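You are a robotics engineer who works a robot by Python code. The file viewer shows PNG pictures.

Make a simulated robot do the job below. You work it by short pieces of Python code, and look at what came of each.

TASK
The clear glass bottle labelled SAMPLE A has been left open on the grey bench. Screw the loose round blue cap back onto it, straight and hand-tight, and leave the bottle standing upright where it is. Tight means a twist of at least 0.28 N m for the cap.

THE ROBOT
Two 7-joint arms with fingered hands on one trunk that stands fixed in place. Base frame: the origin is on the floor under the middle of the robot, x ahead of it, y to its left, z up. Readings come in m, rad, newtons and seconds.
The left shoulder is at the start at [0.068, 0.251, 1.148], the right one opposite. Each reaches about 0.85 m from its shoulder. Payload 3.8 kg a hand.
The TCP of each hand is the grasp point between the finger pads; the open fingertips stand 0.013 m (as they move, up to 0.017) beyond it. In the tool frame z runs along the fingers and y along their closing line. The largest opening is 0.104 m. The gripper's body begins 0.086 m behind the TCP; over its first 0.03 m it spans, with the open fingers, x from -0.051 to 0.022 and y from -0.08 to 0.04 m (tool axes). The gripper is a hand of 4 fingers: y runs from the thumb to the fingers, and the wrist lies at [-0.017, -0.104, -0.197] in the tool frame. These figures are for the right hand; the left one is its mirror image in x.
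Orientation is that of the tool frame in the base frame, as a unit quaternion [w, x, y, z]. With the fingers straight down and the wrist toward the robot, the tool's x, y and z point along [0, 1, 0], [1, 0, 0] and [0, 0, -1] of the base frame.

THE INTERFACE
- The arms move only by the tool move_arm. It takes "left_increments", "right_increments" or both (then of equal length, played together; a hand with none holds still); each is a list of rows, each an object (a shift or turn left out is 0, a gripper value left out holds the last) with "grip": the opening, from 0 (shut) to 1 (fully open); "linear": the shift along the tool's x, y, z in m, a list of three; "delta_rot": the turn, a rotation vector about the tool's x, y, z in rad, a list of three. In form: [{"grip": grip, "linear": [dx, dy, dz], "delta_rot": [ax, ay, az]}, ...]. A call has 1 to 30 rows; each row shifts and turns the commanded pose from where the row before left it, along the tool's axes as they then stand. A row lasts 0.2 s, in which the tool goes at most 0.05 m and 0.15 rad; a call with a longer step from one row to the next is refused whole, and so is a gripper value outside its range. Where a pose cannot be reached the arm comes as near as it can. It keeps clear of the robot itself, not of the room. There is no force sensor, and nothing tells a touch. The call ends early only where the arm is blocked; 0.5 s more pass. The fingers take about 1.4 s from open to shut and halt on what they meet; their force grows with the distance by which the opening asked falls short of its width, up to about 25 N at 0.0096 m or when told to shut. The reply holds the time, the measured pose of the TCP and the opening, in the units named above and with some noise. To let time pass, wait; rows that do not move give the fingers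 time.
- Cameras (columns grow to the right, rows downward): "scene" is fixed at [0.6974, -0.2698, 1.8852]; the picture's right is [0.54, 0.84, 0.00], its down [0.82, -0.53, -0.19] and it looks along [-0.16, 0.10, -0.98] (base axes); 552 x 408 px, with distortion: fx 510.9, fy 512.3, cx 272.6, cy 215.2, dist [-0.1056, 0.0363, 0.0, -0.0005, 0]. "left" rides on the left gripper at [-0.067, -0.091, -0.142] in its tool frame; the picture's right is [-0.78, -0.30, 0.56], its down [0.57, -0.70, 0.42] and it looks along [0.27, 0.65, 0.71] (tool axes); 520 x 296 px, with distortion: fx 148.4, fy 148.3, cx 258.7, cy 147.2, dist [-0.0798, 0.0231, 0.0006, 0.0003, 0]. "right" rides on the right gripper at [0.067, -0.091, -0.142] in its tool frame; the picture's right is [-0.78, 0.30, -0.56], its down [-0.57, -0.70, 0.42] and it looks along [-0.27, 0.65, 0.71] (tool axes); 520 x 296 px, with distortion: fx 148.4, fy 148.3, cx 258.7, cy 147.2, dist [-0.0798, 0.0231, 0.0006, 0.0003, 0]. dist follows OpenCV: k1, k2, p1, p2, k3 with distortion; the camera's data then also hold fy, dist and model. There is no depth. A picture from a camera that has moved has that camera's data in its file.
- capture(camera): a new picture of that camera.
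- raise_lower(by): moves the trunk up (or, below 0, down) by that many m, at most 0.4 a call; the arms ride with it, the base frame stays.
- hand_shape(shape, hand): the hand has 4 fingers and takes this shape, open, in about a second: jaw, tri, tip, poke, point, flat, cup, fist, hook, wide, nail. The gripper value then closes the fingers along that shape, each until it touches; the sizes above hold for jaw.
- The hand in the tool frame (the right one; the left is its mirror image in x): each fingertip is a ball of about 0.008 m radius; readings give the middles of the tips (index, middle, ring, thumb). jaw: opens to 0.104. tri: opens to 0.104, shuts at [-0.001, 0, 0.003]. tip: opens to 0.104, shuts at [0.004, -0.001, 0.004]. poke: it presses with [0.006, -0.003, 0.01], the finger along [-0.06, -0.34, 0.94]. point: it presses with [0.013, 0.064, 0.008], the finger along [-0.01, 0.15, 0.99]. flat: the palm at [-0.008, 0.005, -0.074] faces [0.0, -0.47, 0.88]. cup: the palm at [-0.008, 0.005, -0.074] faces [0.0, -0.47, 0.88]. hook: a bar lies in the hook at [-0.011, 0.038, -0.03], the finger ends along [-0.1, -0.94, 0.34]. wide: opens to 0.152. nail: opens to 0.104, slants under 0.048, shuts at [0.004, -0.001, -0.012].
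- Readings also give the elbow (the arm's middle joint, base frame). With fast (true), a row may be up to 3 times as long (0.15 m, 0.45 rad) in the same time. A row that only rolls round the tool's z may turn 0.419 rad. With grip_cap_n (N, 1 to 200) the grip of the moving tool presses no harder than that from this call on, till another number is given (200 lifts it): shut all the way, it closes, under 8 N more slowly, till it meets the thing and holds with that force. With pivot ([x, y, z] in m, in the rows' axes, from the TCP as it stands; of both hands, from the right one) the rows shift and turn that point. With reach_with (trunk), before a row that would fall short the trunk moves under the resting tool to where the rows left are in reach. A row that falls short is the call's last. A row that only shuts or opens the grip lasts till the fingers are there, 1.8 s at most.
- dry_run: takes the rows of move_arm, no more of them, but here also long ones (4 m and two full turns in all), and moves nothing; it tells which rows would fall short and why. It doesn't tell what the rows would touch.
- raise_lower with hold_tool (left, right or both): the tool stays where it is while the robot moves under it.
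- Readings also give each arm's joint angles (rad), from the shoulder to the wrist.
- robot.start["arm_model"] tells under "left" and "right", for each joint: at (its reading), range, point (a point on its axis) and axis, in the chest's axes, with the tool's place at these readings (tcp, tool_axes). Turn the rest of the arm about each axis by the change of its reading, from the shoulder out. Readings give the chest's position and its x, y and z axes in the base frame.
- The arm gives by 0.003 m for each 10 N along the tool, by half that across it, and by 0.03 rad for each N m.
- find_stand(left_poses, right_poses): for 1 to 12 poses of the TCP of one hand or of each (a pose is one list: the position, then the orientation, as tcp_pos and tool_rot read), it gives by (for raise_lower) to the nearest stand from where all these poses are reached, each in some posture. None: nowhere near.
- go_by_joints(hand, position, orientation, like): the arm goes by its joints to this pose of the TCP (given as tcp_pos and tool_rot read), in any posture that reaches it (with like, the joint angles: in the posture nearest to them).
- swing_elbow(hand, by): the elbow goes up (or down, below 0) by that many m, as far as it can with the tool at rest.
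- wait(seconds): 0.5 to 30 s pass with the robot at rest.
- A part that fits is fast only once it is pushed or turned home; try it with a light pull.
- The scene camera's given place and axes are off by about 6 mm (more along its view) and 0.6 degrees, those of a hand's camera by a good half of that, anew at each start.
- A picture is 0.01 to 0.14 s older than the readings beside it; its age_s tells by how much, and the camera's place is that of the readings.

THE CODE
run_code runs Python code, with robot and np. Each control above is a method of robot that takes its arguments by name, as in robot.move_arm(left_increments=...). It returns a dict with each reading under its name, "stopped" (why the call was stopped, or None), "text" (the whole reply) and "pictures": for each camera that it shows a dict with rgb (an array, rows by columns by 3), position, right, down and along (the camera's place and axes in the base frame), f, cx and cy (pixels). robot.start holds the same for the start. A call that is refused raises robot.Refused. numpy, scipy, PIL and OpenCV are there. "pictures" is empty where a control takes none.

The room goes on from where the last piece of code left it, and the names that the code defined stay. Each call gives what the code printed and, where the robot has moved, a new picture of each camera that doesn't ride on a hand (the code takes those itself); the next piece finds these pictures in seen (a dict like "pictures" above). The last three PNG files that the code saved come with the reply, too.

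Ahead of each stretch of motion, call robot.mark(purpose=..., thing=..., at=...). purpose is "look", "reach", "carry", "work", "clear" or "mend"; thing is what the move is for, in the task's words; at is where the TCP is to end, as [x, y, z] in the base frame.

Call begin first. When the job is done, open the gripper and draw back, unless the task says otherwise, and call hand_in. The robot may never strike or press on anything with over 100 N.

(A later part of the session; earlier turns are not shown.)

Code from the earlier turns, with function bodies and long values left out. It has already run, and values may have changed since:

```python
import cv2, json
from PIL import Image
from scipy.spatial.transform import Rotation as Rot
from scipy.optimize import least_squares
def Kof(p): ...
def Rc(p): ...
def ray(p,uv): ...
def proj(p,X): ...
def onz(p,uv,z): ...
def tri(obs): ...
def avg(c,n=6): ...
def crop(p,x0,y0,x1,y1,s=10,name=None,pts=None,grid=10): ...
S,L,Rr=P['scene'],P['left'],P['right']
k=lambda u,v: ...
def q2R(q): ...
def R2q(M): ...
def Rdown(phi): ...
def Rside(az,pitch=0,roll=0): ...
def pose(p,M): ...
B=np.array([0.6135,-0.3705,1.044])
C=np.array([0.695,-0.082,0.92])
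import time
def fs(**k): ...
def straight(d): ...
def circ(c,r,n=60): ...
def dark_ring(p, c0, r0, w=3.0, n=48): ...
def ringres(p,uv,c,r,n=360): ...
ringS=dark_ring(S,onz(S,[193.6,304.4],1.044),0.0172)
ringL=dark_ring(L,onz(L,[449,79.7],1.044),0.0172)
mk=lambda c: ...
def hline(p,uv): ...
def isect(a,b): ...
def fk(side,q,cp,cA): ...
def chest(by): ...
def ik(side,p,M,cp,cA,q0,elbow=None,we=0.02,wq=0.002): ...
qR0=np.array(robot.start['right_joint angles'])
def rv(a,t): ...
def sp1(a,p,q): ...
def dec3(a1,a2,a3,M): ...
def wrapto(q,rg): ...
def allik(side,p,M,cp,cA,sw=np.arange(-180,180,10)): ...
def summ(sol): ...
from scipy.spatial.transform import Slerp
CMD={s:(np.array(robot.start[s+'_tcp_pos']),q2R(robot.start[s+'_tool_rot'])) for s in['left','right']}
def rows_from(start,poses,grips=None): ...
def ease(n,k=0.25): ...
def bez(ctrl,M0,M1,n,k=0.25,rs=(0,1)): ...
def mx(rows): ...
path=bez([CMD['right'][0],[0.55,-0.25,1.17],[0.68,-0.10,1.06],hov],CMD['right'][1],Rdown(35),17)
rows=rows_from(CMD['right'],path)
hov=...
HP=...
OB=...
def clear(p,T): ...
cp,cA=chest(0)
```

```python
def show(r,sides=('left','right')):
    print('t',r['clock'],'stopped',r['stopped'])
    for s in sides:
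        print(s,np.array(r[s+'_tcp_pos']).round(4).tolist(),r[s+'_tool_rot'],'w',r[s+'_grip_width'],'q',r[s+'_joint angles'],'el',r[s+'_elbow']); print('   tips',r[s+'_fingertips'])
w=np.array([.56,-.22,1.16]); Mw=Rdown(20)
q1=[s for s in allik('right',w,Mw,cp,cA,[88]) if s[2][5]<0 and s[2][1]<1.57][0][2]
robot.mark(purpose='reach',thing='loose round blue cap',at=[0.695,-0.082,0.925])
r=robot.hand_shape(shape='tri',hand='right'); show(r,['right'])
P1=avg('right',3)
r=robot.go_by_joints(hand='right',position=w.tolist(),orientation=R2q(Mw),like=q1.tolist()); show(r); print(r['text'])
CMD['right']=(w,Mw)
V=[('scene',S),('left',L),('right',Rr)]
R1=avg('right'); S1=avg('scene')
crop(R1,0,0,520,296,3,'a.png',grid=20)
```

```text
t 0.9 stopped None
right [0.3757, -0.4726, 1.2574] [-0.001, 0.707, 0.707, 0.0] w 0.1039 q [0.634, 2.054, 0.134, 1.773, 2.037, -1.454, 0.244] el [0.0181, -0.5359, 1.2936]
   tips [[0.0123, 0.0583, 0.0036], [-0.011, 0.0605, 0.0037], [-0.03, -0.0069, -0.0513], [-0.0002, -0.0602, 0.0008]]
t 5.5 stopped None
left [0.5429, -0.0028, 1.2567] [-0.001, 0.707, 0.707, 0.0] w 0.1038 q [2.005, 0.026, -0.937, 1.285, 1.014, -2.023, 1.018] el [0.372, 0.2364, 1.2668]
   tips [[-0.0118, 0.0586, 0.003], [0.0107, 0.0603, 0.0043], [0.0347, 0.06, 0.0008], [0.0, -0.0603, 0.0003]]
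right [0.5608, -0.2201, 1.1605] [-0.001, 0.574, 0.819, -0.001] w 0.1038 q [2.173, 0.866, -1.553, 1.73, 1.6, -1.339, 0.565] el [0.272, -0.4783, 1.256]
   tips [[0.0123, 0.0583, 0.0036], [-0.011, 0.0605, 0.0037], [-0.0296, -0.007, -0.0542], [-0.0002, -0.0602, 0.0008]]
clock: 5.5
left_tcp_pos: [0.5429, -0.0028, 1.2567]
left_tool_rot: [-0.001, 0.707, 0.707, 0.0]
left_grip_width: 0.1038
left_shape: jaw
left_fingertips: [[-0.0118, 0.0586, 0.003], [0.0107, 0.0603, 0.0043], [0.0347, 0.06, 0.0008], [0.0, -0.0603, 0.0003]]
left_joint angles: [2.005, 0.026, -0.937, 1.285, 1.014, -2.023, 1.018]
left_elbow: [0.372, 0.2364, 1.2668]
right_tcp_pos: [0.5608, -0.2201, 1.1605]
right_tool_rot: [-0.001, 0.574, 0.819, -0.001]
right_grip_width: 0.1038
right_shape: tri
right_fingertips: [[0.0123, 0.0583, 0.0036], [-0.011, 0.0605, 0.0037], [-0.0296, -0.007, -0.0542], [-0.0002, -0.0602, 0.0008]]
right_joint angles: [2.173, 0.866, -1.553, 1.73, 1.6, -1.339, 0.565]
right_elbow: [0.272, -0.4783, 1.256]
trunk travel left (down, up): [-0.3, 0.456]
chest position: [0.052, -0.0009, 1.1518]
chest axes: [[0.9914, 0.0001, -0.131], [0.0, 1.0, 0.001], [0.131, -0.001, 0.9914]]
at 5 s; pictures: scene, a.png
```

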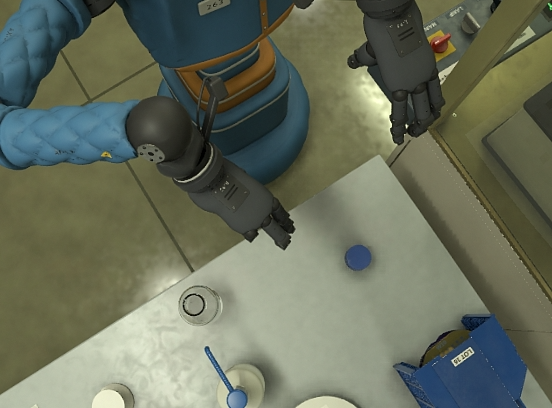

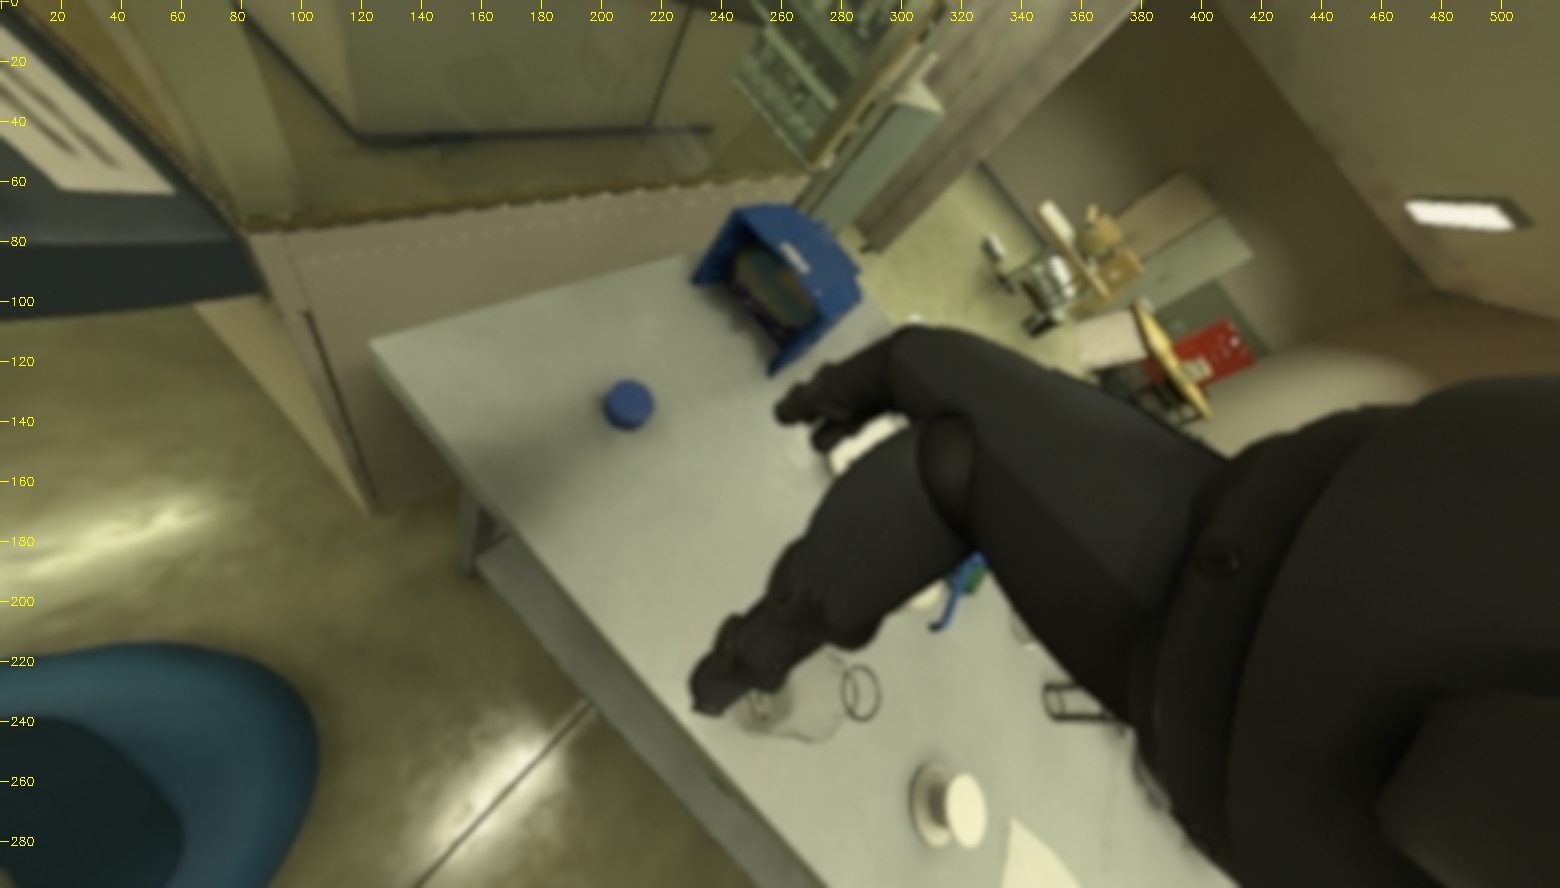

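```python
def adj(p,d):
    M=Rc(p); q=dict(p); q['position']=p['position']+M.T@d[:3]; N=Rot.from_rotvec(d[3:]).as_matrix().T@M
    q['right'],q['down'],q['along']=N; return q
def lin(p): return (p['rgb'].astype(np.float32)/255)**1.0
def hull(p,c,r,h,n=72,M=None):
    if M is None: X=np.vstack([circ(c,r,n),circ([c[0],c[1],c[2]-h],r,n)])
    else: X=np.array(c)+np.vstack([circ([0,0,0],r,n),circ([0,0,-h],r,n)])@M.T
    uv=proj(p,X); i=cv2.convexHull(uv.astype(np.float32),returnPoints=False)[:,0]; return uv[i]
def hullres(H,uv):
    e=np.roll(H,-1,0)-H; n=np.c_[e[:,1],-e[:,0]]; n/=np.linalg.norm(n,axis=1)[:,None]+1e-12
    if ((H-H.mean(0))*n).sum()<0: n=-n
    return (uv@n.T-(H*n).sum(1)).max(1)
def resamp(H,n):
    H=np.vstack([H,H[:1]]); s=np.r_[0,np.cumsum(np.linalg.norm(np.diff(H,axis=0),axis=1))]; u=np.linspace(0,s[-1],n,endpoint=False)
    return np.c_[np.interp(u,s,H[:,0]),np.interp(u,s,H[:,1])]
def edge_along(g,uv,nn,w,sign=1):
    s=np.arange(-w,w+.01,.1); out=[];st=[]
    for a,b in zip(uv,nn):
        q=(a+s[:,None]*b).astype(np.float32); v=cv2.remap(g,q[:,0][None],q[:,1][None],cv2.INTER_CUBIC)[0]
        d=np.gradient(cv2.GaussianBlur(v[None],(0,0),5,borderType=cv2.BORDER_REPLICATE)[0])*10; d=d*sign if sign else np.abs(d); i=np.argmax(d); out.append(q[i]); st.append(d[i])
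    return np.array(out,float),np.array(st)
def cap_edges(p,c,r,h,w=3.5,n=40):
    uv=resamp(hull(p,c,r,h),n); t=np.roll(uv,-1,0)-np.roll(uv,1,0); t/=np.linalg.norm(t,axis=1)[:,None]; nn=np.c_[t[:,1],-t[:,0]]
    if ((uv-uv.mean(0))*nn).sum()<0: nn=-nn
    return edge_along(lin(p)[...,:2].mean(2),uv,nn,w)[0]
def line_edges(p,a,b,w=4,n=14):
    X=np.linspace(a,b,n); uv=proj(p,X); t=np.gradient(uv,axis=0); t/=np.linalg.norm(t,axis=1)[:,None]; nn=np.c_[t[:,1],-t[:,0]]
    mid=proj(p,X+np.array([0.01,-0.01,0]))-uv
    if (mid*nn).sum()<0: nn=-nn
    return edge_along(lin(p).mean(2),uv,nn,w)[0]
OBS=[]  # (camera name, picture, kind, data)
c0=[0.695,-0.082,0.93]
for n,p in[('scene',S),('left',L),('right',Rr),('right',R1)]:
    e=cap_edges(p,c0,.024,.02); f=least_squares(lambda x:hullres(hull(p,[x[0],x[1],.93],x[2],.02),e),[.695,-.082,.024],loss='soft_l1',f_scale=.3)
    e=cap_edges(p,[f.x[0],f.x[1],.93],f.x[2],.02,2); OBS.append((n,p,'cap',e)); print(n,f.x*1000)
OBS+=[('scene',S,'mouth',ringS),('left',L,'mouth',ringL)]
OBS.append(('right',R1,'mouth',dark_ring(R1,onz(R1,[286.2,230.5],1.044),.0168,2)))
OBS.append(('right',Rr,'mouth',dark_ring(Rr,onz(Rr,[217.3,115.4],1.044),.0168,1.5)))
for n,p,y0,y1 in[('scene',S,.06,-.25),('left',L,.06,-.5),('right',Rr,.06,-.45),('right',R1,.06,-.5)]:
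    OBS.append((n,p,'front',line_edges(p,[.547,y0,.905],[.547,y1,.905])))
for n,p,x1 in[('scene',S,.8),('left',L,.75),('right',Rr,.8),('right',R1,.8)]:
    OBS.append((n,p,'side',line_edges(p,[.56,.08,.905],[x1,.08,.905])))
names=['capx','capy','capz','capr','bench','bx','by','bz','br','ex','ey','ea']
x0=np.r_[np.zeros(18),.695,-.082,.93,.024,.905,.614,-.37,1.044,.0168,.547,.08,0]
CI={'scene':0,'left':6,'right':12}
sig=np.r_[.004,.004,.008,[.007]*3,[.0025]*3,[.0045]*3,[.0025]*3,[.0045]*3]
def cam(n,p,x=None):
    x=X if x is None else x; return adj(p,x[CI[n]:CI[n]+6])
def lineres(p,uv,a,d):
    nrm=np.cross(a-p['position'],d); nrm/=np.linalg.norm(nrm); return ray(p,uv)@nrm*p['f']
def resid(x,verbose=False):
    g=dict(zip(names,x[18:])); out=[x[:18]/sig,[g['ea']/.003]]
    for n,p,kind,d in OBS:
        q=cam(n,p,x)
        if kind=='cap': r=hullres(hull(q,[g['capx'],g['capy'],g['capz']],g['capr'],g['capz']-g['bench']),d)
        elif kind=='mouth': r=ringres(q,d,[g['bx'],g['by'],g['bz']],g['br'],180)
        elif kind=='front': r=lineres(q,d,np.array([g['ex'],g['ey'],g['bench']]),np.array([-g['ea'],1,0]))
        elif kind=='side': r=lineres(q,d,np.array([g['ex'],g['ey'],g['bench']]),np.array([1,g['ea'],0]))
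        if verbose: print(n,kind,'mean %.2f rms %.2f'%(r.mean(),np.sqrt((r**2).mean())))
        sg=0.2*np.sqrt(len(r)/3) if kind in('cap','mouth') else 0.4*np.sqrt(len(r)/2)
        out.append(0.6*np.arcsinh(r/0.6)/sg)
    return np.concatenate(out)
def solve(x0):
    f=least_squares(resid,x0,x_scale=0.003,diff_step=None,max_nfev=40); resid(f.x,True); sd=np.sqrt(np.diag(np.linalg.inv(f.jac.T@f.jac)))
    print({n:(round(float(v),4),round(float(s),4)) for n,v,s in zip(names,f.x[18:],sd[18:])}); print(f.x[:18].reshape(3,6)*1000); return f.x
X=solve(x0); G=dict(zip(names,X[18:]))
```

```text
scene [694.787 -76.214  23.921]
left [700.115 -83.239  23.543]
right [693.855 -81.299  23.023]
right [697.582 -77.271  23.233]
scene cap mean 0.15 rms 0.22
left cap mean 0.01 rms 0.15
right cap mean -0.16 rms 0.22
right cap mean -0.10 rms 0.26
scene mouth mean -0.12 rms 0.17
left mouth mean -0.08 rms 0.11
right mouth mean 0.07 rms 0.11
right mouth mean 0.49 rms 0.60
scene front mean 0.32 rms 0.33
left front mean -0.27 rms 0.76
right front mean -0.51 rms 0.52
right front mean -0.29 rms 0.74
scene side mean -0.06 rms 0.14
left side mean -0.02 rms 0.06
right side mean 0.27 rms 0.28
right side mean -0.02 rms 0.13
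{'capx': (0.7008, 0.0031), 'capy': (-0.0769, 0.0019), 'capz': (0.9237, 0.0036), 'capr': (0.0237, 0.0003), 'bench': (0.9017, 0.0037), 'bx': (0.6182, 0.0024), 'by': (-0.3725, 0.0022), 'bz': (1.0367, 0.0023), 'br': (0.0168, 0.0001), 'ex': (0.5508, 0.0025), 'ey': (0.0814, 0.0023), 'ea': (-0.0002, 0.0024)}
[[ 0.442  3.127 -1.174 -3.309  0.613 -1.843]
 [-2.552  2.871 -1.87  -3.896 -3.066  3.039]
 [ 0.215  2.015  0.958  0.307 -1.38   4.626]]
at 5 s; pictures: none, as the robot has not moved
```

```python
def move(left=None,right=None,gl=None,gr=None,dry=False,**kw):
    a={}
    if left is not None: a['left_increments']=rows_from(CMD['left'],left,gl)
    if right is not None: a['right_increments']=rows_from(CMD['right'],right,gr)
    print({k:np.round(mx(v),3).tolist() for k,v in a.items()})
    if dry: print(robot.dry_run(**a)['text']); return
    r=robot.move_arm(**a,**kw)
    if left is not None: CMD['left']=left[-1]
    if right is not None: CMD['right']=right[-1]
    show(r,[s for s in('left','right') if s+'_increments' in a])
    for s in('left','right'):
        if s+'_increments' in a:
            print('   err',s,((np.array(r[s+'_tcp_pos'])-CMD[s][0])*1000).round(1),'mm rot(base)',np.degrees(Rot.from_matrix(q2R(r[s+'_tool_rot'])@CMD[s][1].T).as_rotvec()).round(2))
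    ex=[l for l in r['text'].split('\n') if not l.startswith(('left_','right_','clock','trunk','chest'))]
    if ex: print(ex)
    return r
hov=np.array([0.700,-0.078,0.962])
path=bez([CMD['right'][0],[0.66,-0.12,1.08],[0.70,-0.078,1.02],hov],CMD['right'][1],Rdown(35),11,rs=(0,.85))
gr=np.linspace(1,.72,11)
move(right=path,gr=gr,dry=True)
r=move(right=path,gr=gr)
R2=avg('right'); L2=avg('left')
crop(R2,160,90,340,260,6,'a.png',grid=20,pts=resamp(hull(cam('right',R2),[G['capx'],G['capy'],G['capz']],G['capr'],G['capz']-G['bench']),40))
crop(L2,240,80,400,230,6,'b.png',grid=20)
```

```text
{'right_increments': [0.032, 0.034]}
every row is in reach
right fingertips at the last pose, as now bent (base frame): [[0.741, -0.034, 0.959], [0.755, -0.053, 0.958], [0.711, -0.107, 1.016], [0.651, -0.112, 0.961]]
{'right_increments': [0.032, 0.034]}
t 8.8 stopped None
right [0.7007, -0.0775, 0.9612] [0.001, 0.464, 0.886, -0.001] w 0.0728 q [1.754, 0.342, -1.639, 1.089, 1.531, -0.913, 0.176] el [0.3818, -0.3315, 1.1673]
   tips [[0.0113, 0.0452, 0.0035], [-0.012, 0.0451, 0.0054], [-0.0296, -0.007, -0.0542], [-0.0002, -0.0462, 0.0022]]
   err right [ 0.7  0.5 -0.8] mm rot(base) [-0.15 -0.05 -0.28]
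["right joints allow a turn about the tool's z of: [1.571, -0.698]"]
at 9 s; pictures: scene, a.png, b.png
```

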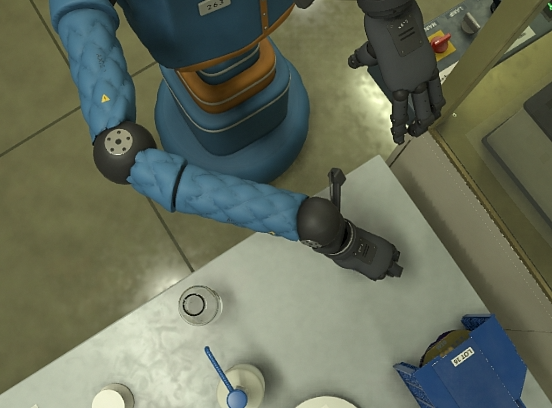

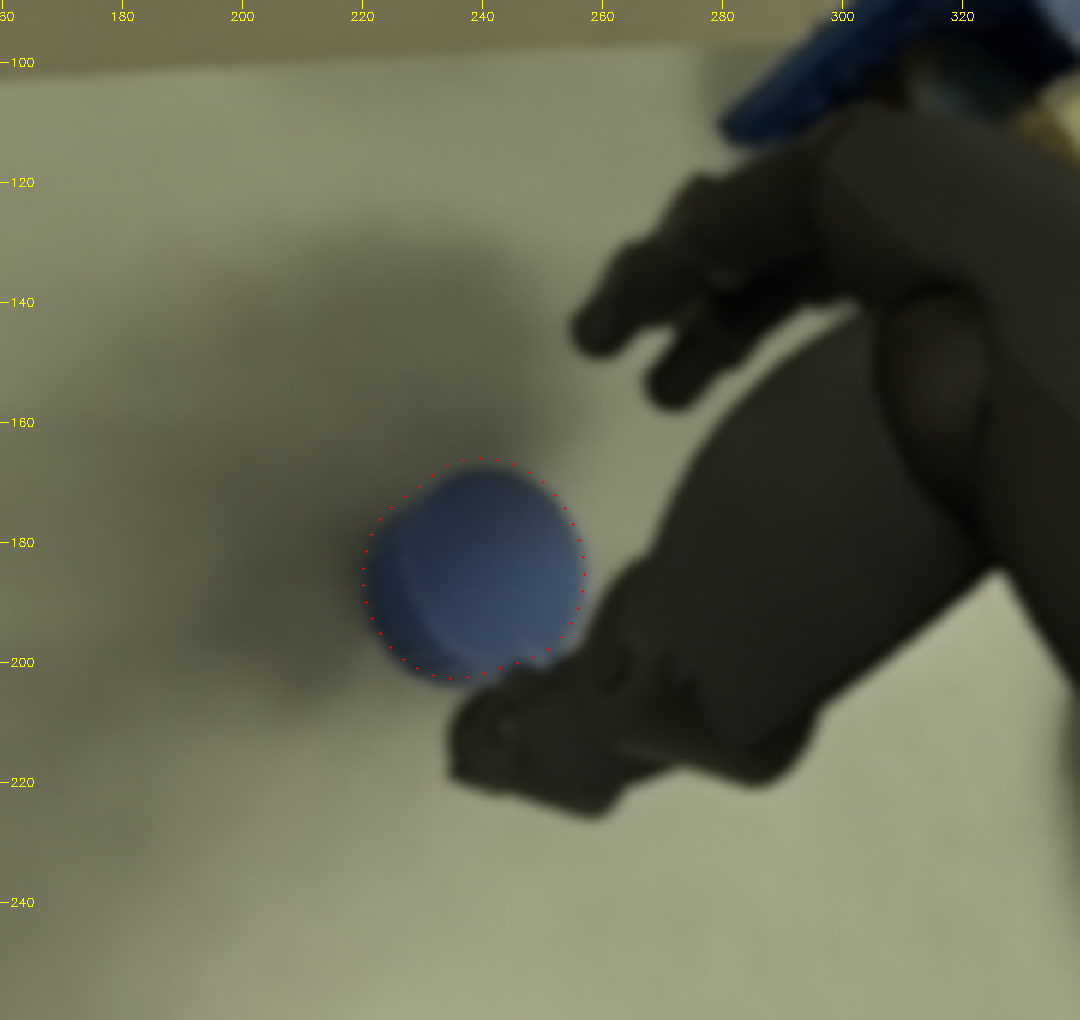

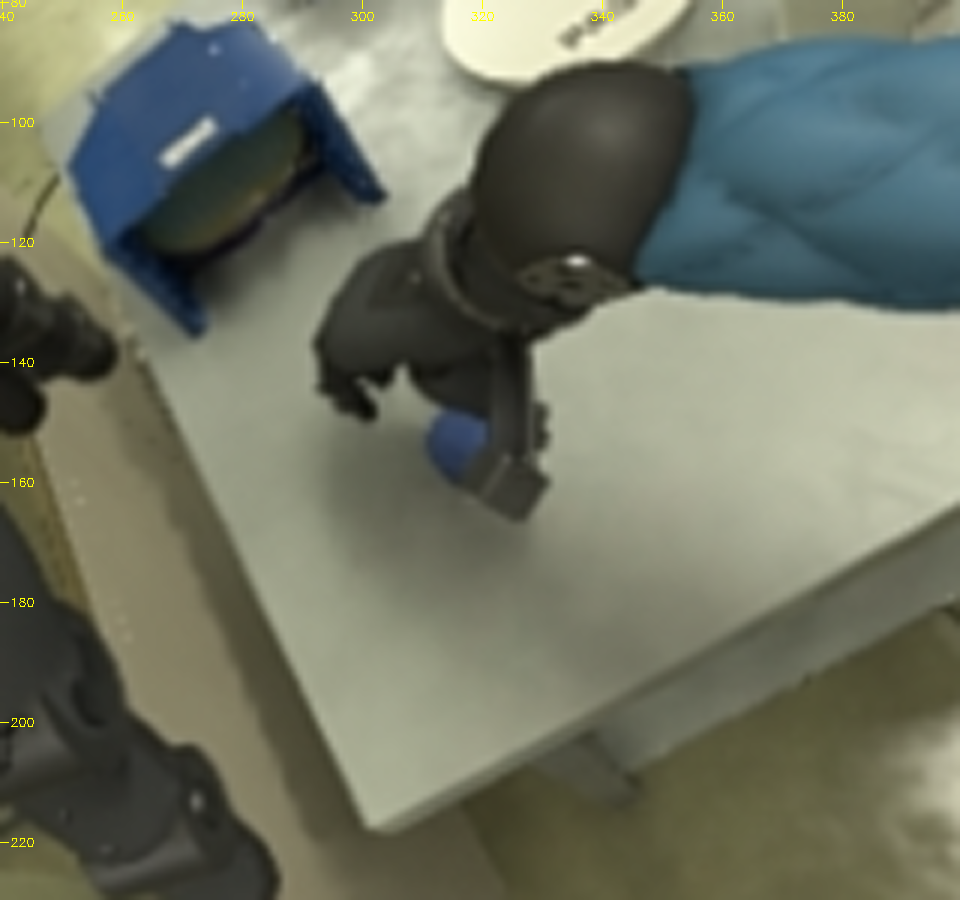

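```python
def nrm_of(uv):
    t=np.roll(uv,-1,0)-np.roll(uv,1,0); t/=np.linalg.norm(t,axis=1)[:,None]; nn=np.c_[t[:,1],-t[:,0]]
    return -nn if ((uv-uv.mean(0))*nn).sum()<0 else nn
q=cam('right',R2); uv=resamp(hull(q,[G['capx'],G['capy'],G['capz']],G['capr'],G['capz']-G['bench']),60)+[0,1]
im=lin(R2); blue=(im[...,0]+im[...,1])/2-im[...,2]*0.5
e,st=edge_along(blue,uv,nrm_of(uv),2.5); keep=~((e[:,1]>196)&(e[:,0]>239))
OBS.append(('right',R2,'cap',e[keep]))
OBS.append(('right',R2,'side',line_edges(R2,[.64,.08,.902],[.85,.08,.902])))
X=solve(X); G=dict(zip(names,X[18:]))
tp=np.array(r['right_tcp_pos']); TM=q2R(r['right_tool_rot']); tips=tp+np.array(r['right_fingertips'])@TM.T
def ball(p,c,rad=.008,n=24):
    d=c-p['position']; d/=np.linalg.norm(d); u=np.cross(d,[0,0,1.]); u/=np.linalg.norm(u); v=np.cross(d,u); a=np.linspace(0,2*np.pi,n,endpoint=False)
    return proj(p,c+rad*(np.cos(a)[:,None]*u+np.sin(a)[:,None]*v))
q=cam('right',R2)
R2b=dict(R2); R2b['rgb']=(255*(R2['rgb']/255.)**.6).astype(np.uint8)
crop(R2b,210,125,300,235,10,'a.png',pts=np.vstack([ball(q,t) for t in tips[[0,1,3]]]+[e[keep],proj(q,circ([G['capx'],G['capy'],G['capz']],G['capr'],30))]))
```

```text
scene cap mean 0.19 rms 0.25
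left cap mean 0.00 rms 0.14
right cap mean -0.21 rms 0.25
right cap mean -0.10 rms 0.41
scene mouth mean -0.10 rms 0.16
left mouth mean -0.07 rms 0.11
right mouth mean 0.05 rms 0.10
right mouth mean 0.49 rms 0.59
scene front mean 0.27 rms 0.29
left front mean -0.24 rms 0.74
right front mean -0.45 rms 0.48
right front mean -0.27 rms 0.71
scene side mean -0.04 rms 0.14
left side mean -0.04 rms 0.08
right side mean 0.29 rms 0.29
right side mean -0.28 rms 0.29
right cap mean -0.05 rms 0.33
right side mean 0.13 rms 0.18
{'capx': (0.7017, 0.0022), 'capy': (-0.0788, 0.0017), 'capz': (0.9233, 0.0025), 'capr': (0.0236, 0.0002), 'bench': (0.9001, 0.0027), 'bx': (0.619, 0.002), 'by': (-0.3741, 0.002), 'bz': (1.0366, 0.0021), 'br': (0.0168, 0.0001), 'ex': (0.5518, 0.0019), 'ey': (0.0798, 0.0019), 'ea': (-0.0007, 0.0023)}
[[ 0.054  3.697 -0.515 -4.633 -0.028 -1.418]
 [-1.678  2.093 -1.225 -3.333 -1.94   1.898]
 [ 0.985  0.845  1.188 -3.811 -0.177  4.465]]
at 9 s; pictures: a.png
```

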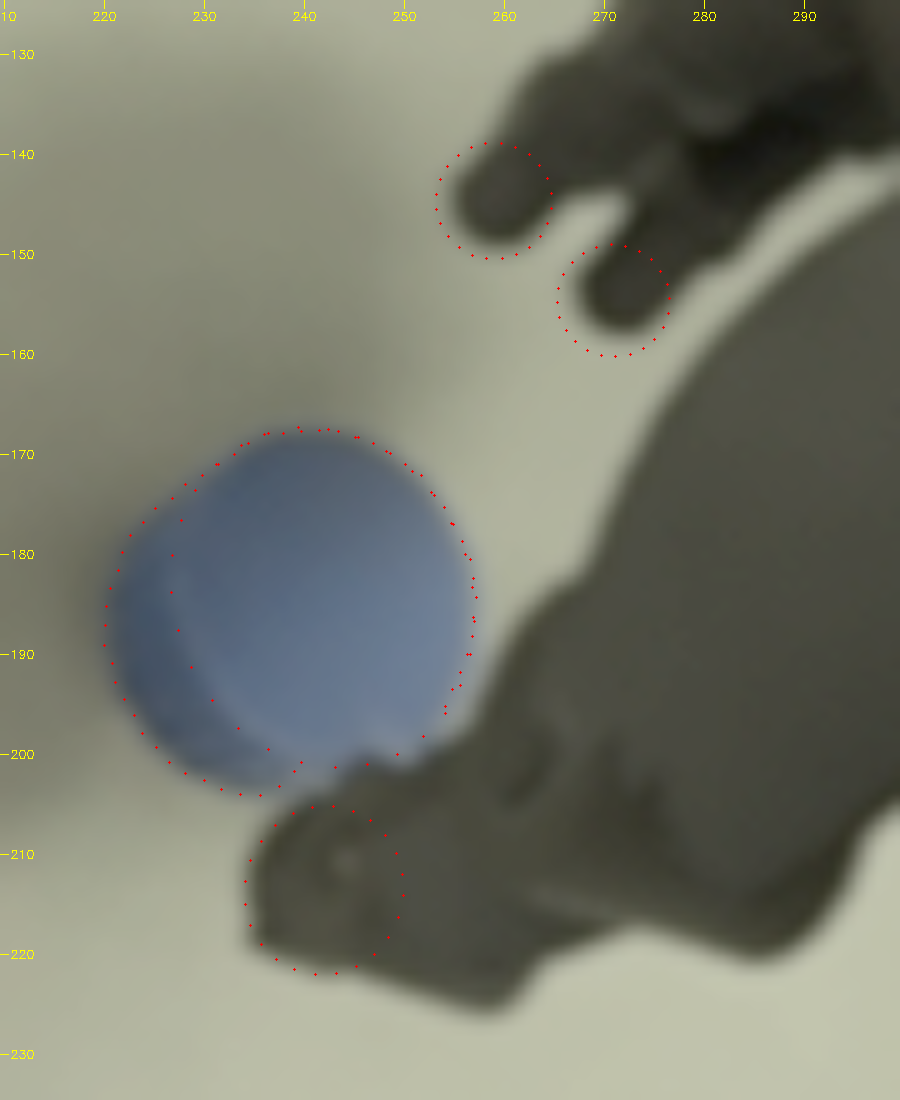

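```python
gp=np.array([0.701,-0.0795,0.9185]); M=Rdown(35)
robot.mark(purpose='reach',thing='loose round blue cap',at=gp.tolist())
path=bez([CMD['right'][0],gp],M,M,4)+[(gp,M)]
r=move(right=path,gr=[None]*4+[0.0])
R3=avg('right')
gam=lambda p,g=.6:dict(p,rgb=(255*(p['rgb']/255.)**g).astype(np.uint8))
tp=np.array(r['right_tcp_pos']); TM=q2R(r['right_tool_rot']); tips=tp+np.array(r['right_fingertips'])@TM.T; q=cam('right',R3)
crop(gam(R3),200,110,330,235,8,'a.png',pts=np.vstack([ball(q,t) for t in tips[[0,1,3]]]+[resamp(hull(q,[G['capx'],G['capy'],G['capz']],G['capr'],G['capz']-G['bench']),40)]))
```

```text
{'right_increments': [0.013, 0.0]}
t 11.7 stopped None
right [0.702, -0.0784, 0.9186] [0.001, 0.463, 0.886, -0.002] w 0.0397 q [1.682, 0.34, -1.648, 1.086, 1.482, -0.852, 0.182] el [0.383, -0.3293, 1.1417]
   tips [[0.0095, 0.0269, 0.0043], [-0.0105, 0.0264, 0.0048], [-0.0301, -0.0073, -0.055], [0.0002, -0.0293, 0.004]]
   err right [1.  1.1 0.1] mm rot(base) [-0.26  0.   -0.18]
["right joints allow a turn about the tool's z of: [1.571, -0.524]"]
at 12 s; pictures: scene, a.png
```

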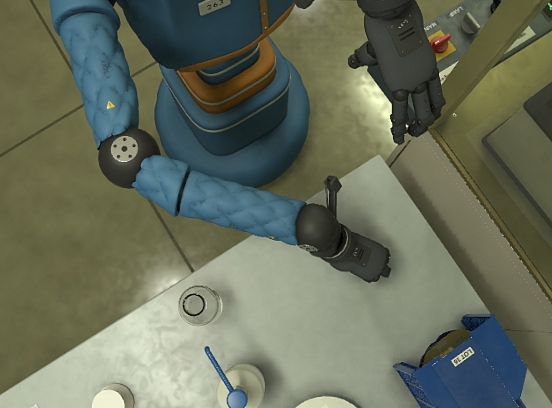

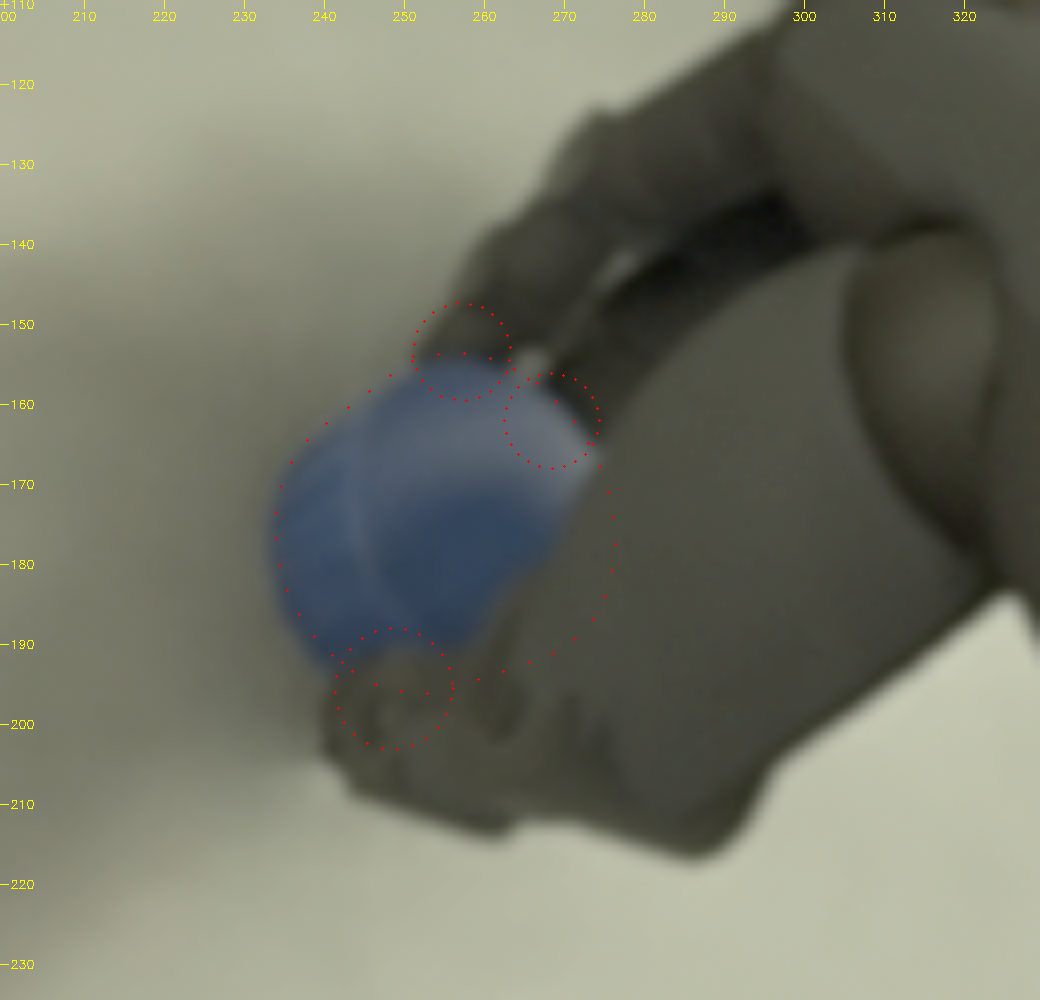

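```python
Sc,Lc,Rrc,R1c=cam('scene',S),cam('left',L),cam('right',Rr),cam('right',R1)
def ony(p,uv,y):
    d=ray(p,uv); return p['position']+d*(y-p['position'][1])/d[1]
for y in[.185,.2]:
    print('panel side R1',y,[ony(R1c,u,y) for u in[(0,82),(78,79),(0,106),(88,97)]]); print('   L',ony(Lc,k(848,716),y),ony(Lc,k(903,885),y),'S',ony(Sc,k(1103,207),y))
print('main',tri([(Sc,k(1316,135)),(Lc,k(752,866))]))
for z in[.92,.95]: print('estop',onz(Lc,k(808,855),z))
a=crop(S,195,338,255,408,10);b=crop(L,375,20,435,90,10);c=crop(R1,295,165,345,235,10);Image.fromarray(np.hstack([a,b,c])).save('a.png')
crop(R1,0,0,130,130,7,'b.png',grid=20)
```

```text
panel side R1 0.185 [array([0.441, 0.185, 0.908]), array([0.524, 0.185, 0.911]), array([0.416, 0.185, 0.851]), array([0.525, 0.185, 0.85 ])]
   L [0.528 0.185 0.858] [0.377 0.185 0.873] S [0.375 0.185 0.86 ]
panel side R1 0.2 [array([0.44 , 0.2  , 0.892]), array([0.527, 0.2  , 0.895]), array([0.415, 0.2  , 0.833]), array([0.528, 0.2  , 0.832])]
   L [0.533 0.2   0.826] [0.372 0.2   0.842] S [0.364 0.2   0.827]
main (array([0.431, 0.313, 0.927]), [array([-0.2,  0.5]), array([-0.3,  0.4])])
estop [0.424 0.248 0.92 ]
estop [0.426 0.228 0.95 ]
at 12 s; pictures: a.png, b.png
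```

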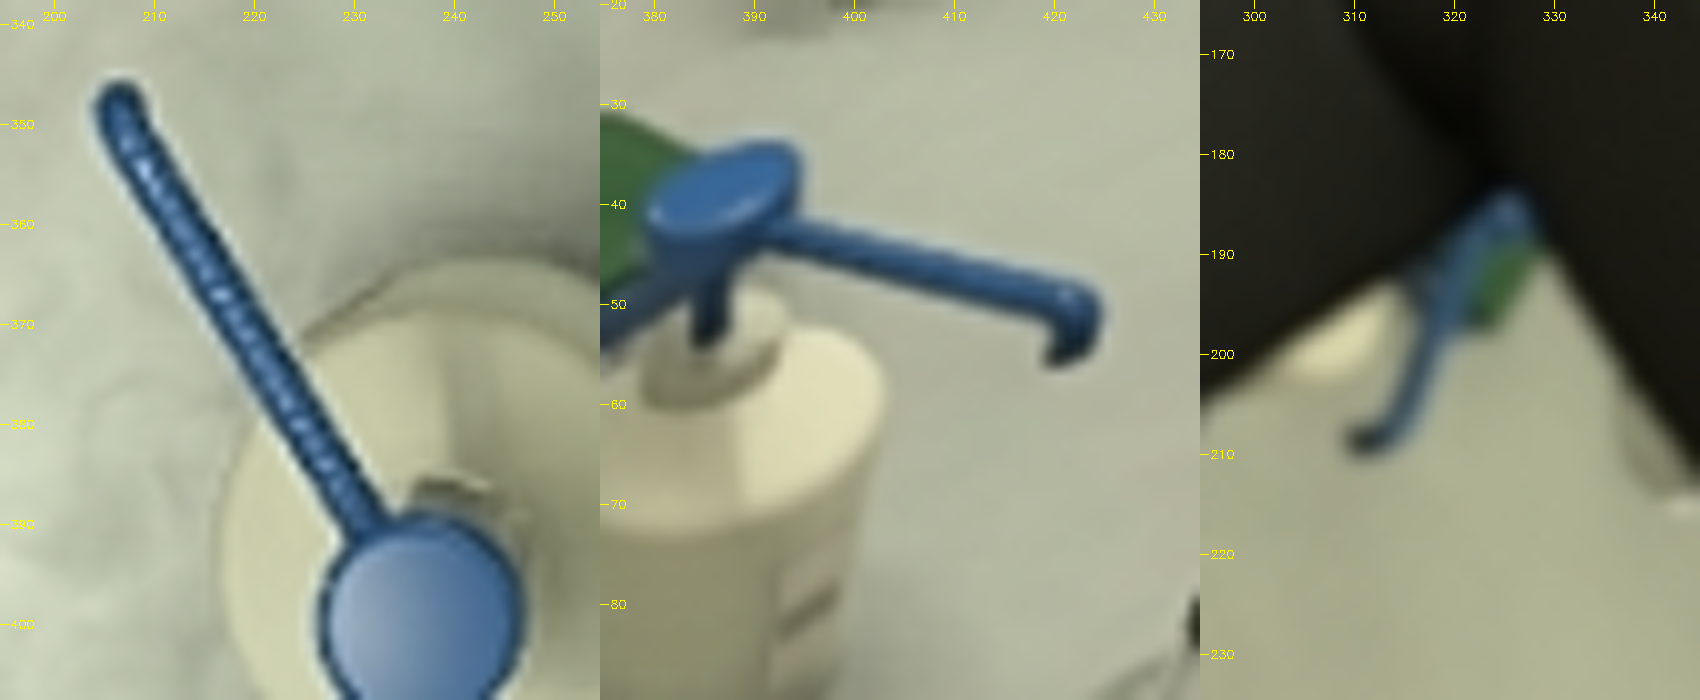

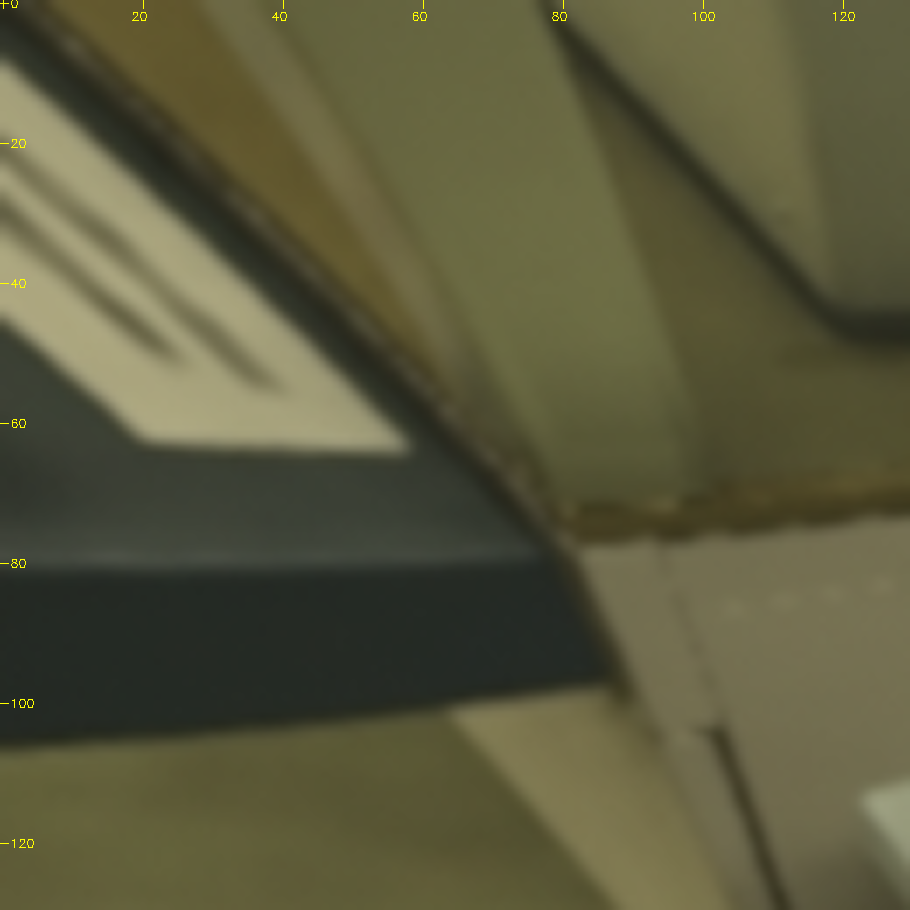

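```python
SP,e=tri([(Sc,[206.5,348.2]),(Lc,[422.3,50.5]),(R1c,[313.0,208.3])]); print('spout bend',SP,e)
B=np.array([G['bx'],G['by'],G['bz']]); print('from axis',np.linalg.norm((SP-B)[:2]),np.degrees(np.arctan2(*(SP-B)[1::-1])))
for by in[-.15,-.18]:
    cp,cA=chest(by)
    for phi in[80,70,-60,-75,-90]: print(by,phi,summ([s for s in allik('right',B,Rdown(phi),cp,cA,np.arange(30,140,5)) if s[2][5]<0 and s[2][1]<1.57]))
cp,cA=chest(0); print(summ([s for s in allik('right',B+[0,0,.06],Rdown(70),cp,cA,np.arange(30,140,5)) if s[2][5]<0 and s[2][1]<1.57]))
over=np.array([B[0]-.002,B[1],1.10])
p0=CMD['right'][0]
path=bez([p0,p0+[0,0,.13],[.63,-.2,1.13],[.61,-.33,1.11],over],Rdown(35),Rdown(70),16,rs=(.12,1))
print(np.array([p for p,_ in path]))
move(right=path,dry=True)
```

```text
spout bend [ 0.691 -0.388  1.071] [array([-0.1,  0.1]), array([0.2, 0.3]), array([ 0.2, -0.3])]
from axis 0.0734380280240711 -11.045184866177147
-0.15 80 
      fam00 sw[60, 65, 70, 75, 80, 85, 90, 95, 100, 105, 110, 115, 120, 125, 130] best 80 mg 0.26 q[ 2.4   0.7  -2.    0.7   2.53 -1.75 -1.28] el[ 0.34 -0.44  1.13]
-0.15 70 
      fam00 sw[60, 65, 70, 75, 80, 85, 90, 95, 100, 105, 110, 115, 120, 125, 130, 135] best 85 mg 0.39 q[ 2.42  0.8  -1.93  0.87  2.43 -1.62 -1.06] el[ 0.32 -0.46  1.13]
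-0.15 -60 
      fam00 sw[50, 55, 60, 65, 70, 75, 80, 85, 90] best 70 mg 0.27 q[ 2.64  0.71 -2.1   1.46  1.5  -1.74  1.57] el[ 0.3  -0.44  1.18]
-0.15 -75 
      fam00 sw[45, 50, 55, 60, 65, 70, 75] best 55 mg 0.22 q[ 2.72  0.55 -2.34  1.35  1.69 -1.73  1.75] el[ 0.3  -0.4   1.21]
-0.15 -90 
      fam00 sw[40, 45, 50, 55, 60, 65] best 50 mg 0.17 q[ 2.67  0.46 -2.39  1.2   1.78 -1.83  1.91] el[ 0.32 -0.37  1.21]
-0.18 80 
      fam00 sw[60, 65, 70, 75, 80, 85, 90, 95, 100, 105, 110, 115, 120] best 75 mg 0.20 q[ 2.49  0.65 -2.11  0.62  2.63 -1.81 -1.3 ] el[ 0.35 -0.42  1.12]
-0.18 70 
      fam00 sw[60, 65, 70, 75, 80, 85, 90, 95, 100, 105, 110, 115, 120, 125, 130, 135] best 80 mg 0.33 q[ 2.54  0.75 -2.06  0.81  2.53 -1.65 -1.08] el[ 0.32 -0.45  1.12]
-0.18 -60 
      fam00 sw[50, 55, 60, 65, 70, 75, 80, 85, 90] best 70 mg 0.23 q[ 2.71  0.69 -2.1   1.42  1.53 -1.77  1.52] el[ 0.3  -0.44  1.16]
-0.18 -75 
      fam00 sw[45, 50, 55, 60, 65, 70, 75] best 55 mg 0.18 q[ 2.78  0.54 -2.34  1.31  1.71 -1.77  1.7 ] el[ 0.31 -0.4   1.19]
-0.18 -90 
      fam00 sw[40, 45, 50, 55, 60] best 50 mg 0.13 q[ 2.73  0.44 -2.38  1.16  1.79 -1.88  1.86] el[ 0.32 -0.37  1.19]

      fam00 sw[55, 60, 65, 70, 75, 80, 85, 90, 95, 100, 105, 110, 115, 120, 125, 130, 135] best 85 mg 0.50 q[ 2.06  0.76 -1.82  0.79  2.35 -1.51 -1.17] el[ 0.31 -0.45  1.23]
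[[ 0.701 -0.08   0.927]
 [ 0.7   -0.081  0.943]
 [ 0.697 -0.086  0.967]
 [ 0.692 -0.097  0.995]
 [ 0.684 -0.113  1.021]
 [ 0.675 -0.132  1.043]
 [ 0.665 -0.155  1.062]
 [ 0.655 -0.18   1.078]
 [ 0.646 -0.207  1.09 ]
 [ 0.637 -0.235  1.099]
 [ 0.629 -0.265  1.105]
 [ 0.623 -0.295  1.107]
 [ 0.618 -0.326  1.107]
 [ 0.616 -0.35   1.104]
 [ 0.616 -0.366  1.102]
 [ 0.617 -0.374  1.1  ]]
{'right_increments': [0.031, 0.053]}
every row is in reach
right fingertips at the last pose, as now bent (base frame): [[0.618, -0.346, 1.096], [0.636, -0.354, 1.096], [0.643, -0.391, 1.155], [0.607, -0.402, 1.097]]
at 12 s; pictures: scene
```

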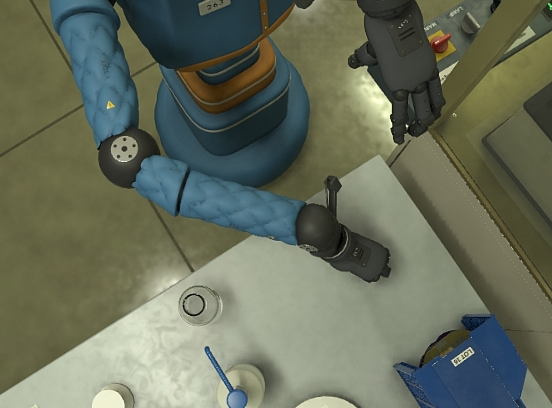

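```python
over=np.array([B[0]-.001,B[1]-.001,1.073])
path=bez([p0,p0+[0,0,.13],[.64,-.2,1.11],[.617,-.35,1.10],over],Rdown(35),Rdown(65),16,rs=(.12,1))
print(np.array([p for p,_ in path])[-6:])
robot.mark(purpose='carry',thing='loose round blue cap',at=over.tolist())
r=move(right=path)
R4=avg('right'); L4=avg('left'); r4=r
q=cam('right',R4)
crop(gam(R4),160,100,330,260,6,'a.png',grid=20,pts=proj(q,circ(B,.0168,24)))
crop(L4,380,0,520,140,7,'b.png',grid=20)
```

```text
[[ 0.636 -0.271  1.09 ]
 [ 0.629 -0.301  1.091]
 [ 0.623 -0.331  1.089]
 [ 0.62  -0.354  1.084]
 [ 0.618 -0.368  1.078]
 [ 0.618 -0.375  1.073]]
{'right_increments': [0.031, 0.045]}
t 15.9 stopped None
right [0.6188, -0.3751, 1.0729] [-0.001, 0.215, 0.977, 0.0] w 0.0001 q [1.819, 0.859, -1.34, 0.972, 1.995, -1.518, -0.96] el [0.2985, -0.4753, 1.1835]
   tips [[0.0077, 0.0061, 0.0039], [-0.0104, 0.0021, 0.0027], [-0.0299, -0.0058, -0.0638], [0.0, -0.0009, 0.0008]]
   err right [ 0.8  0.  -0.1] mm rot(base) [0.02 0.11 0.18]
["right joints allow a turn about the tool's z of: [3.316, -0.349]"]
at 17 s; pictures: scene, a.png, b.png
```

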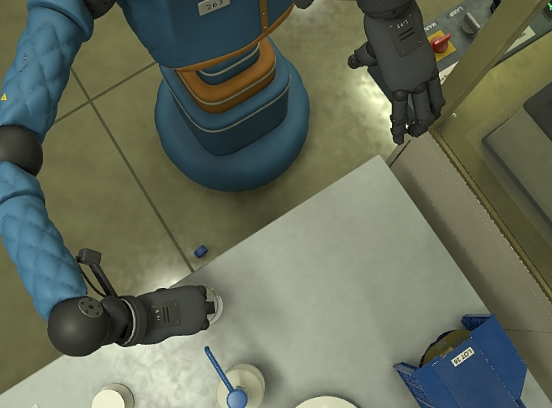

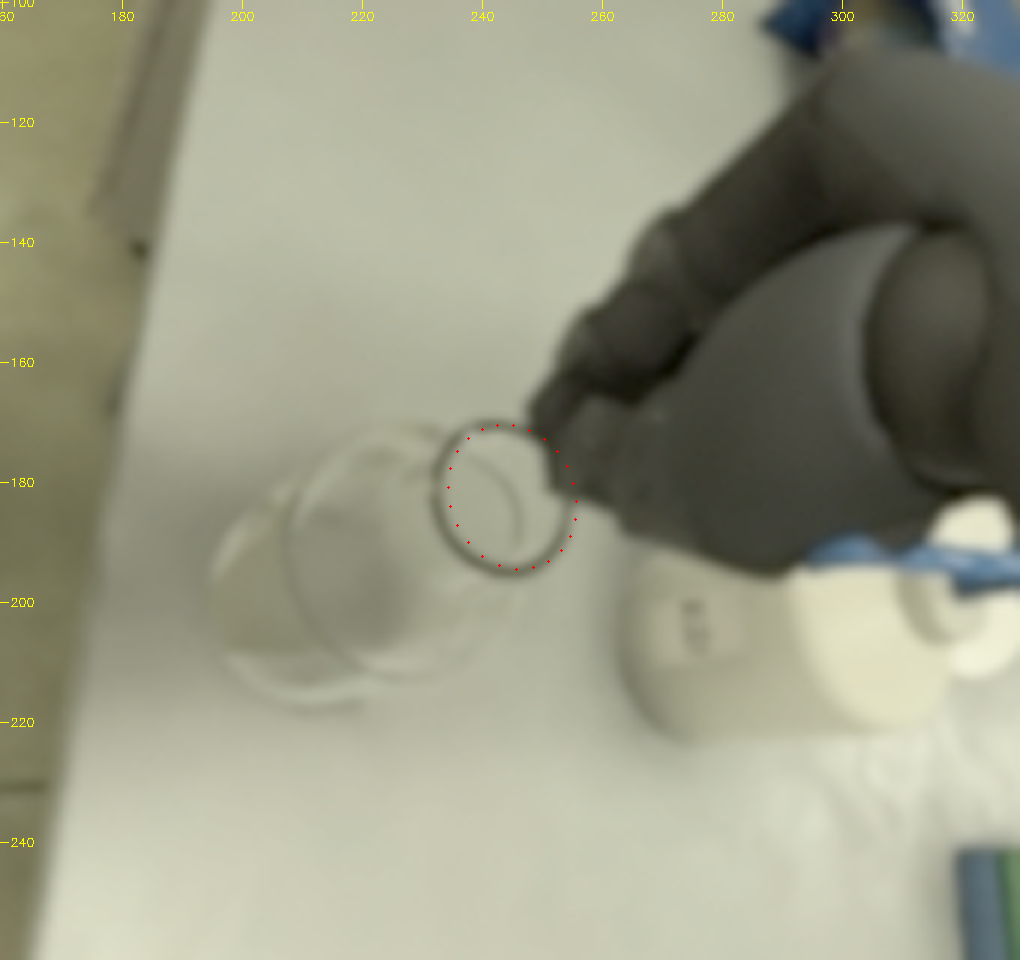

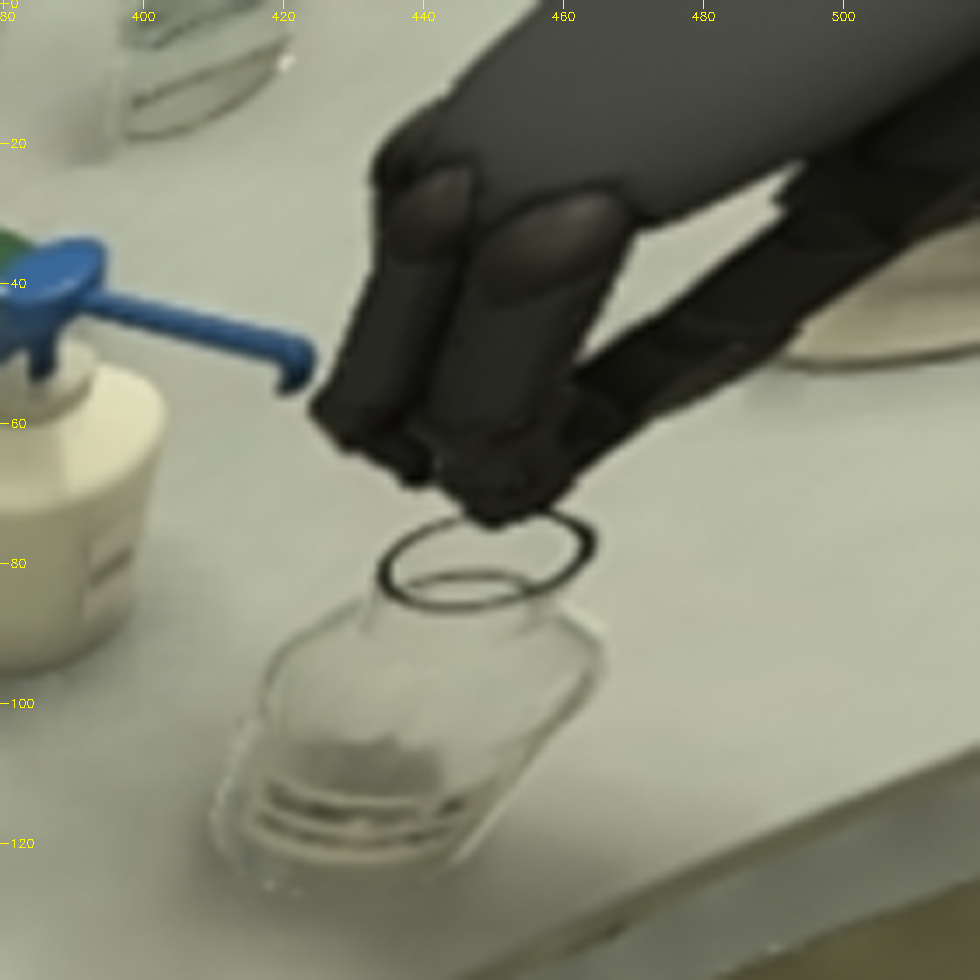

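```python
for i in range(3):
    rr=robot.capture(camera='scene'); p=rr['pictures']['scene']; im=p['rgb'].astype(int)[200:290,140:280]
    m=(im[...,2]-im[...,0]>20); ys,xs=np.nonzero(m); print(rr.get('clock'),xs.mean()+140,ys.mean()+200,m.sum()); time.sleep(.5)
S5=avg('scene'); L5=avg('left'); R5=avg('right')
c=onz(cam('scene',S5),[xs.mean()+140,ys.mean()+200],0.022); print(c, proj(cam('left',L5),c),proj(cam('right',R5),c))
crop(S5,180,230,225,275,16,'a.png'); crop(L5,0,0,520,296,3,'b.png',grid=20); crop(R5,0,0,520,296,3,'c.png',grid=20)
```

```text
None 200.14117647058822 250.96470588235294 85
None 200.0 251.0 83
None 200.14117647058822 250.96470588235294 85
[ 0.37  -0.375  0.022] [426.666 222.329] [122.419 220.968]
at 22 s; pictures: a.png, b.png, c.png
```

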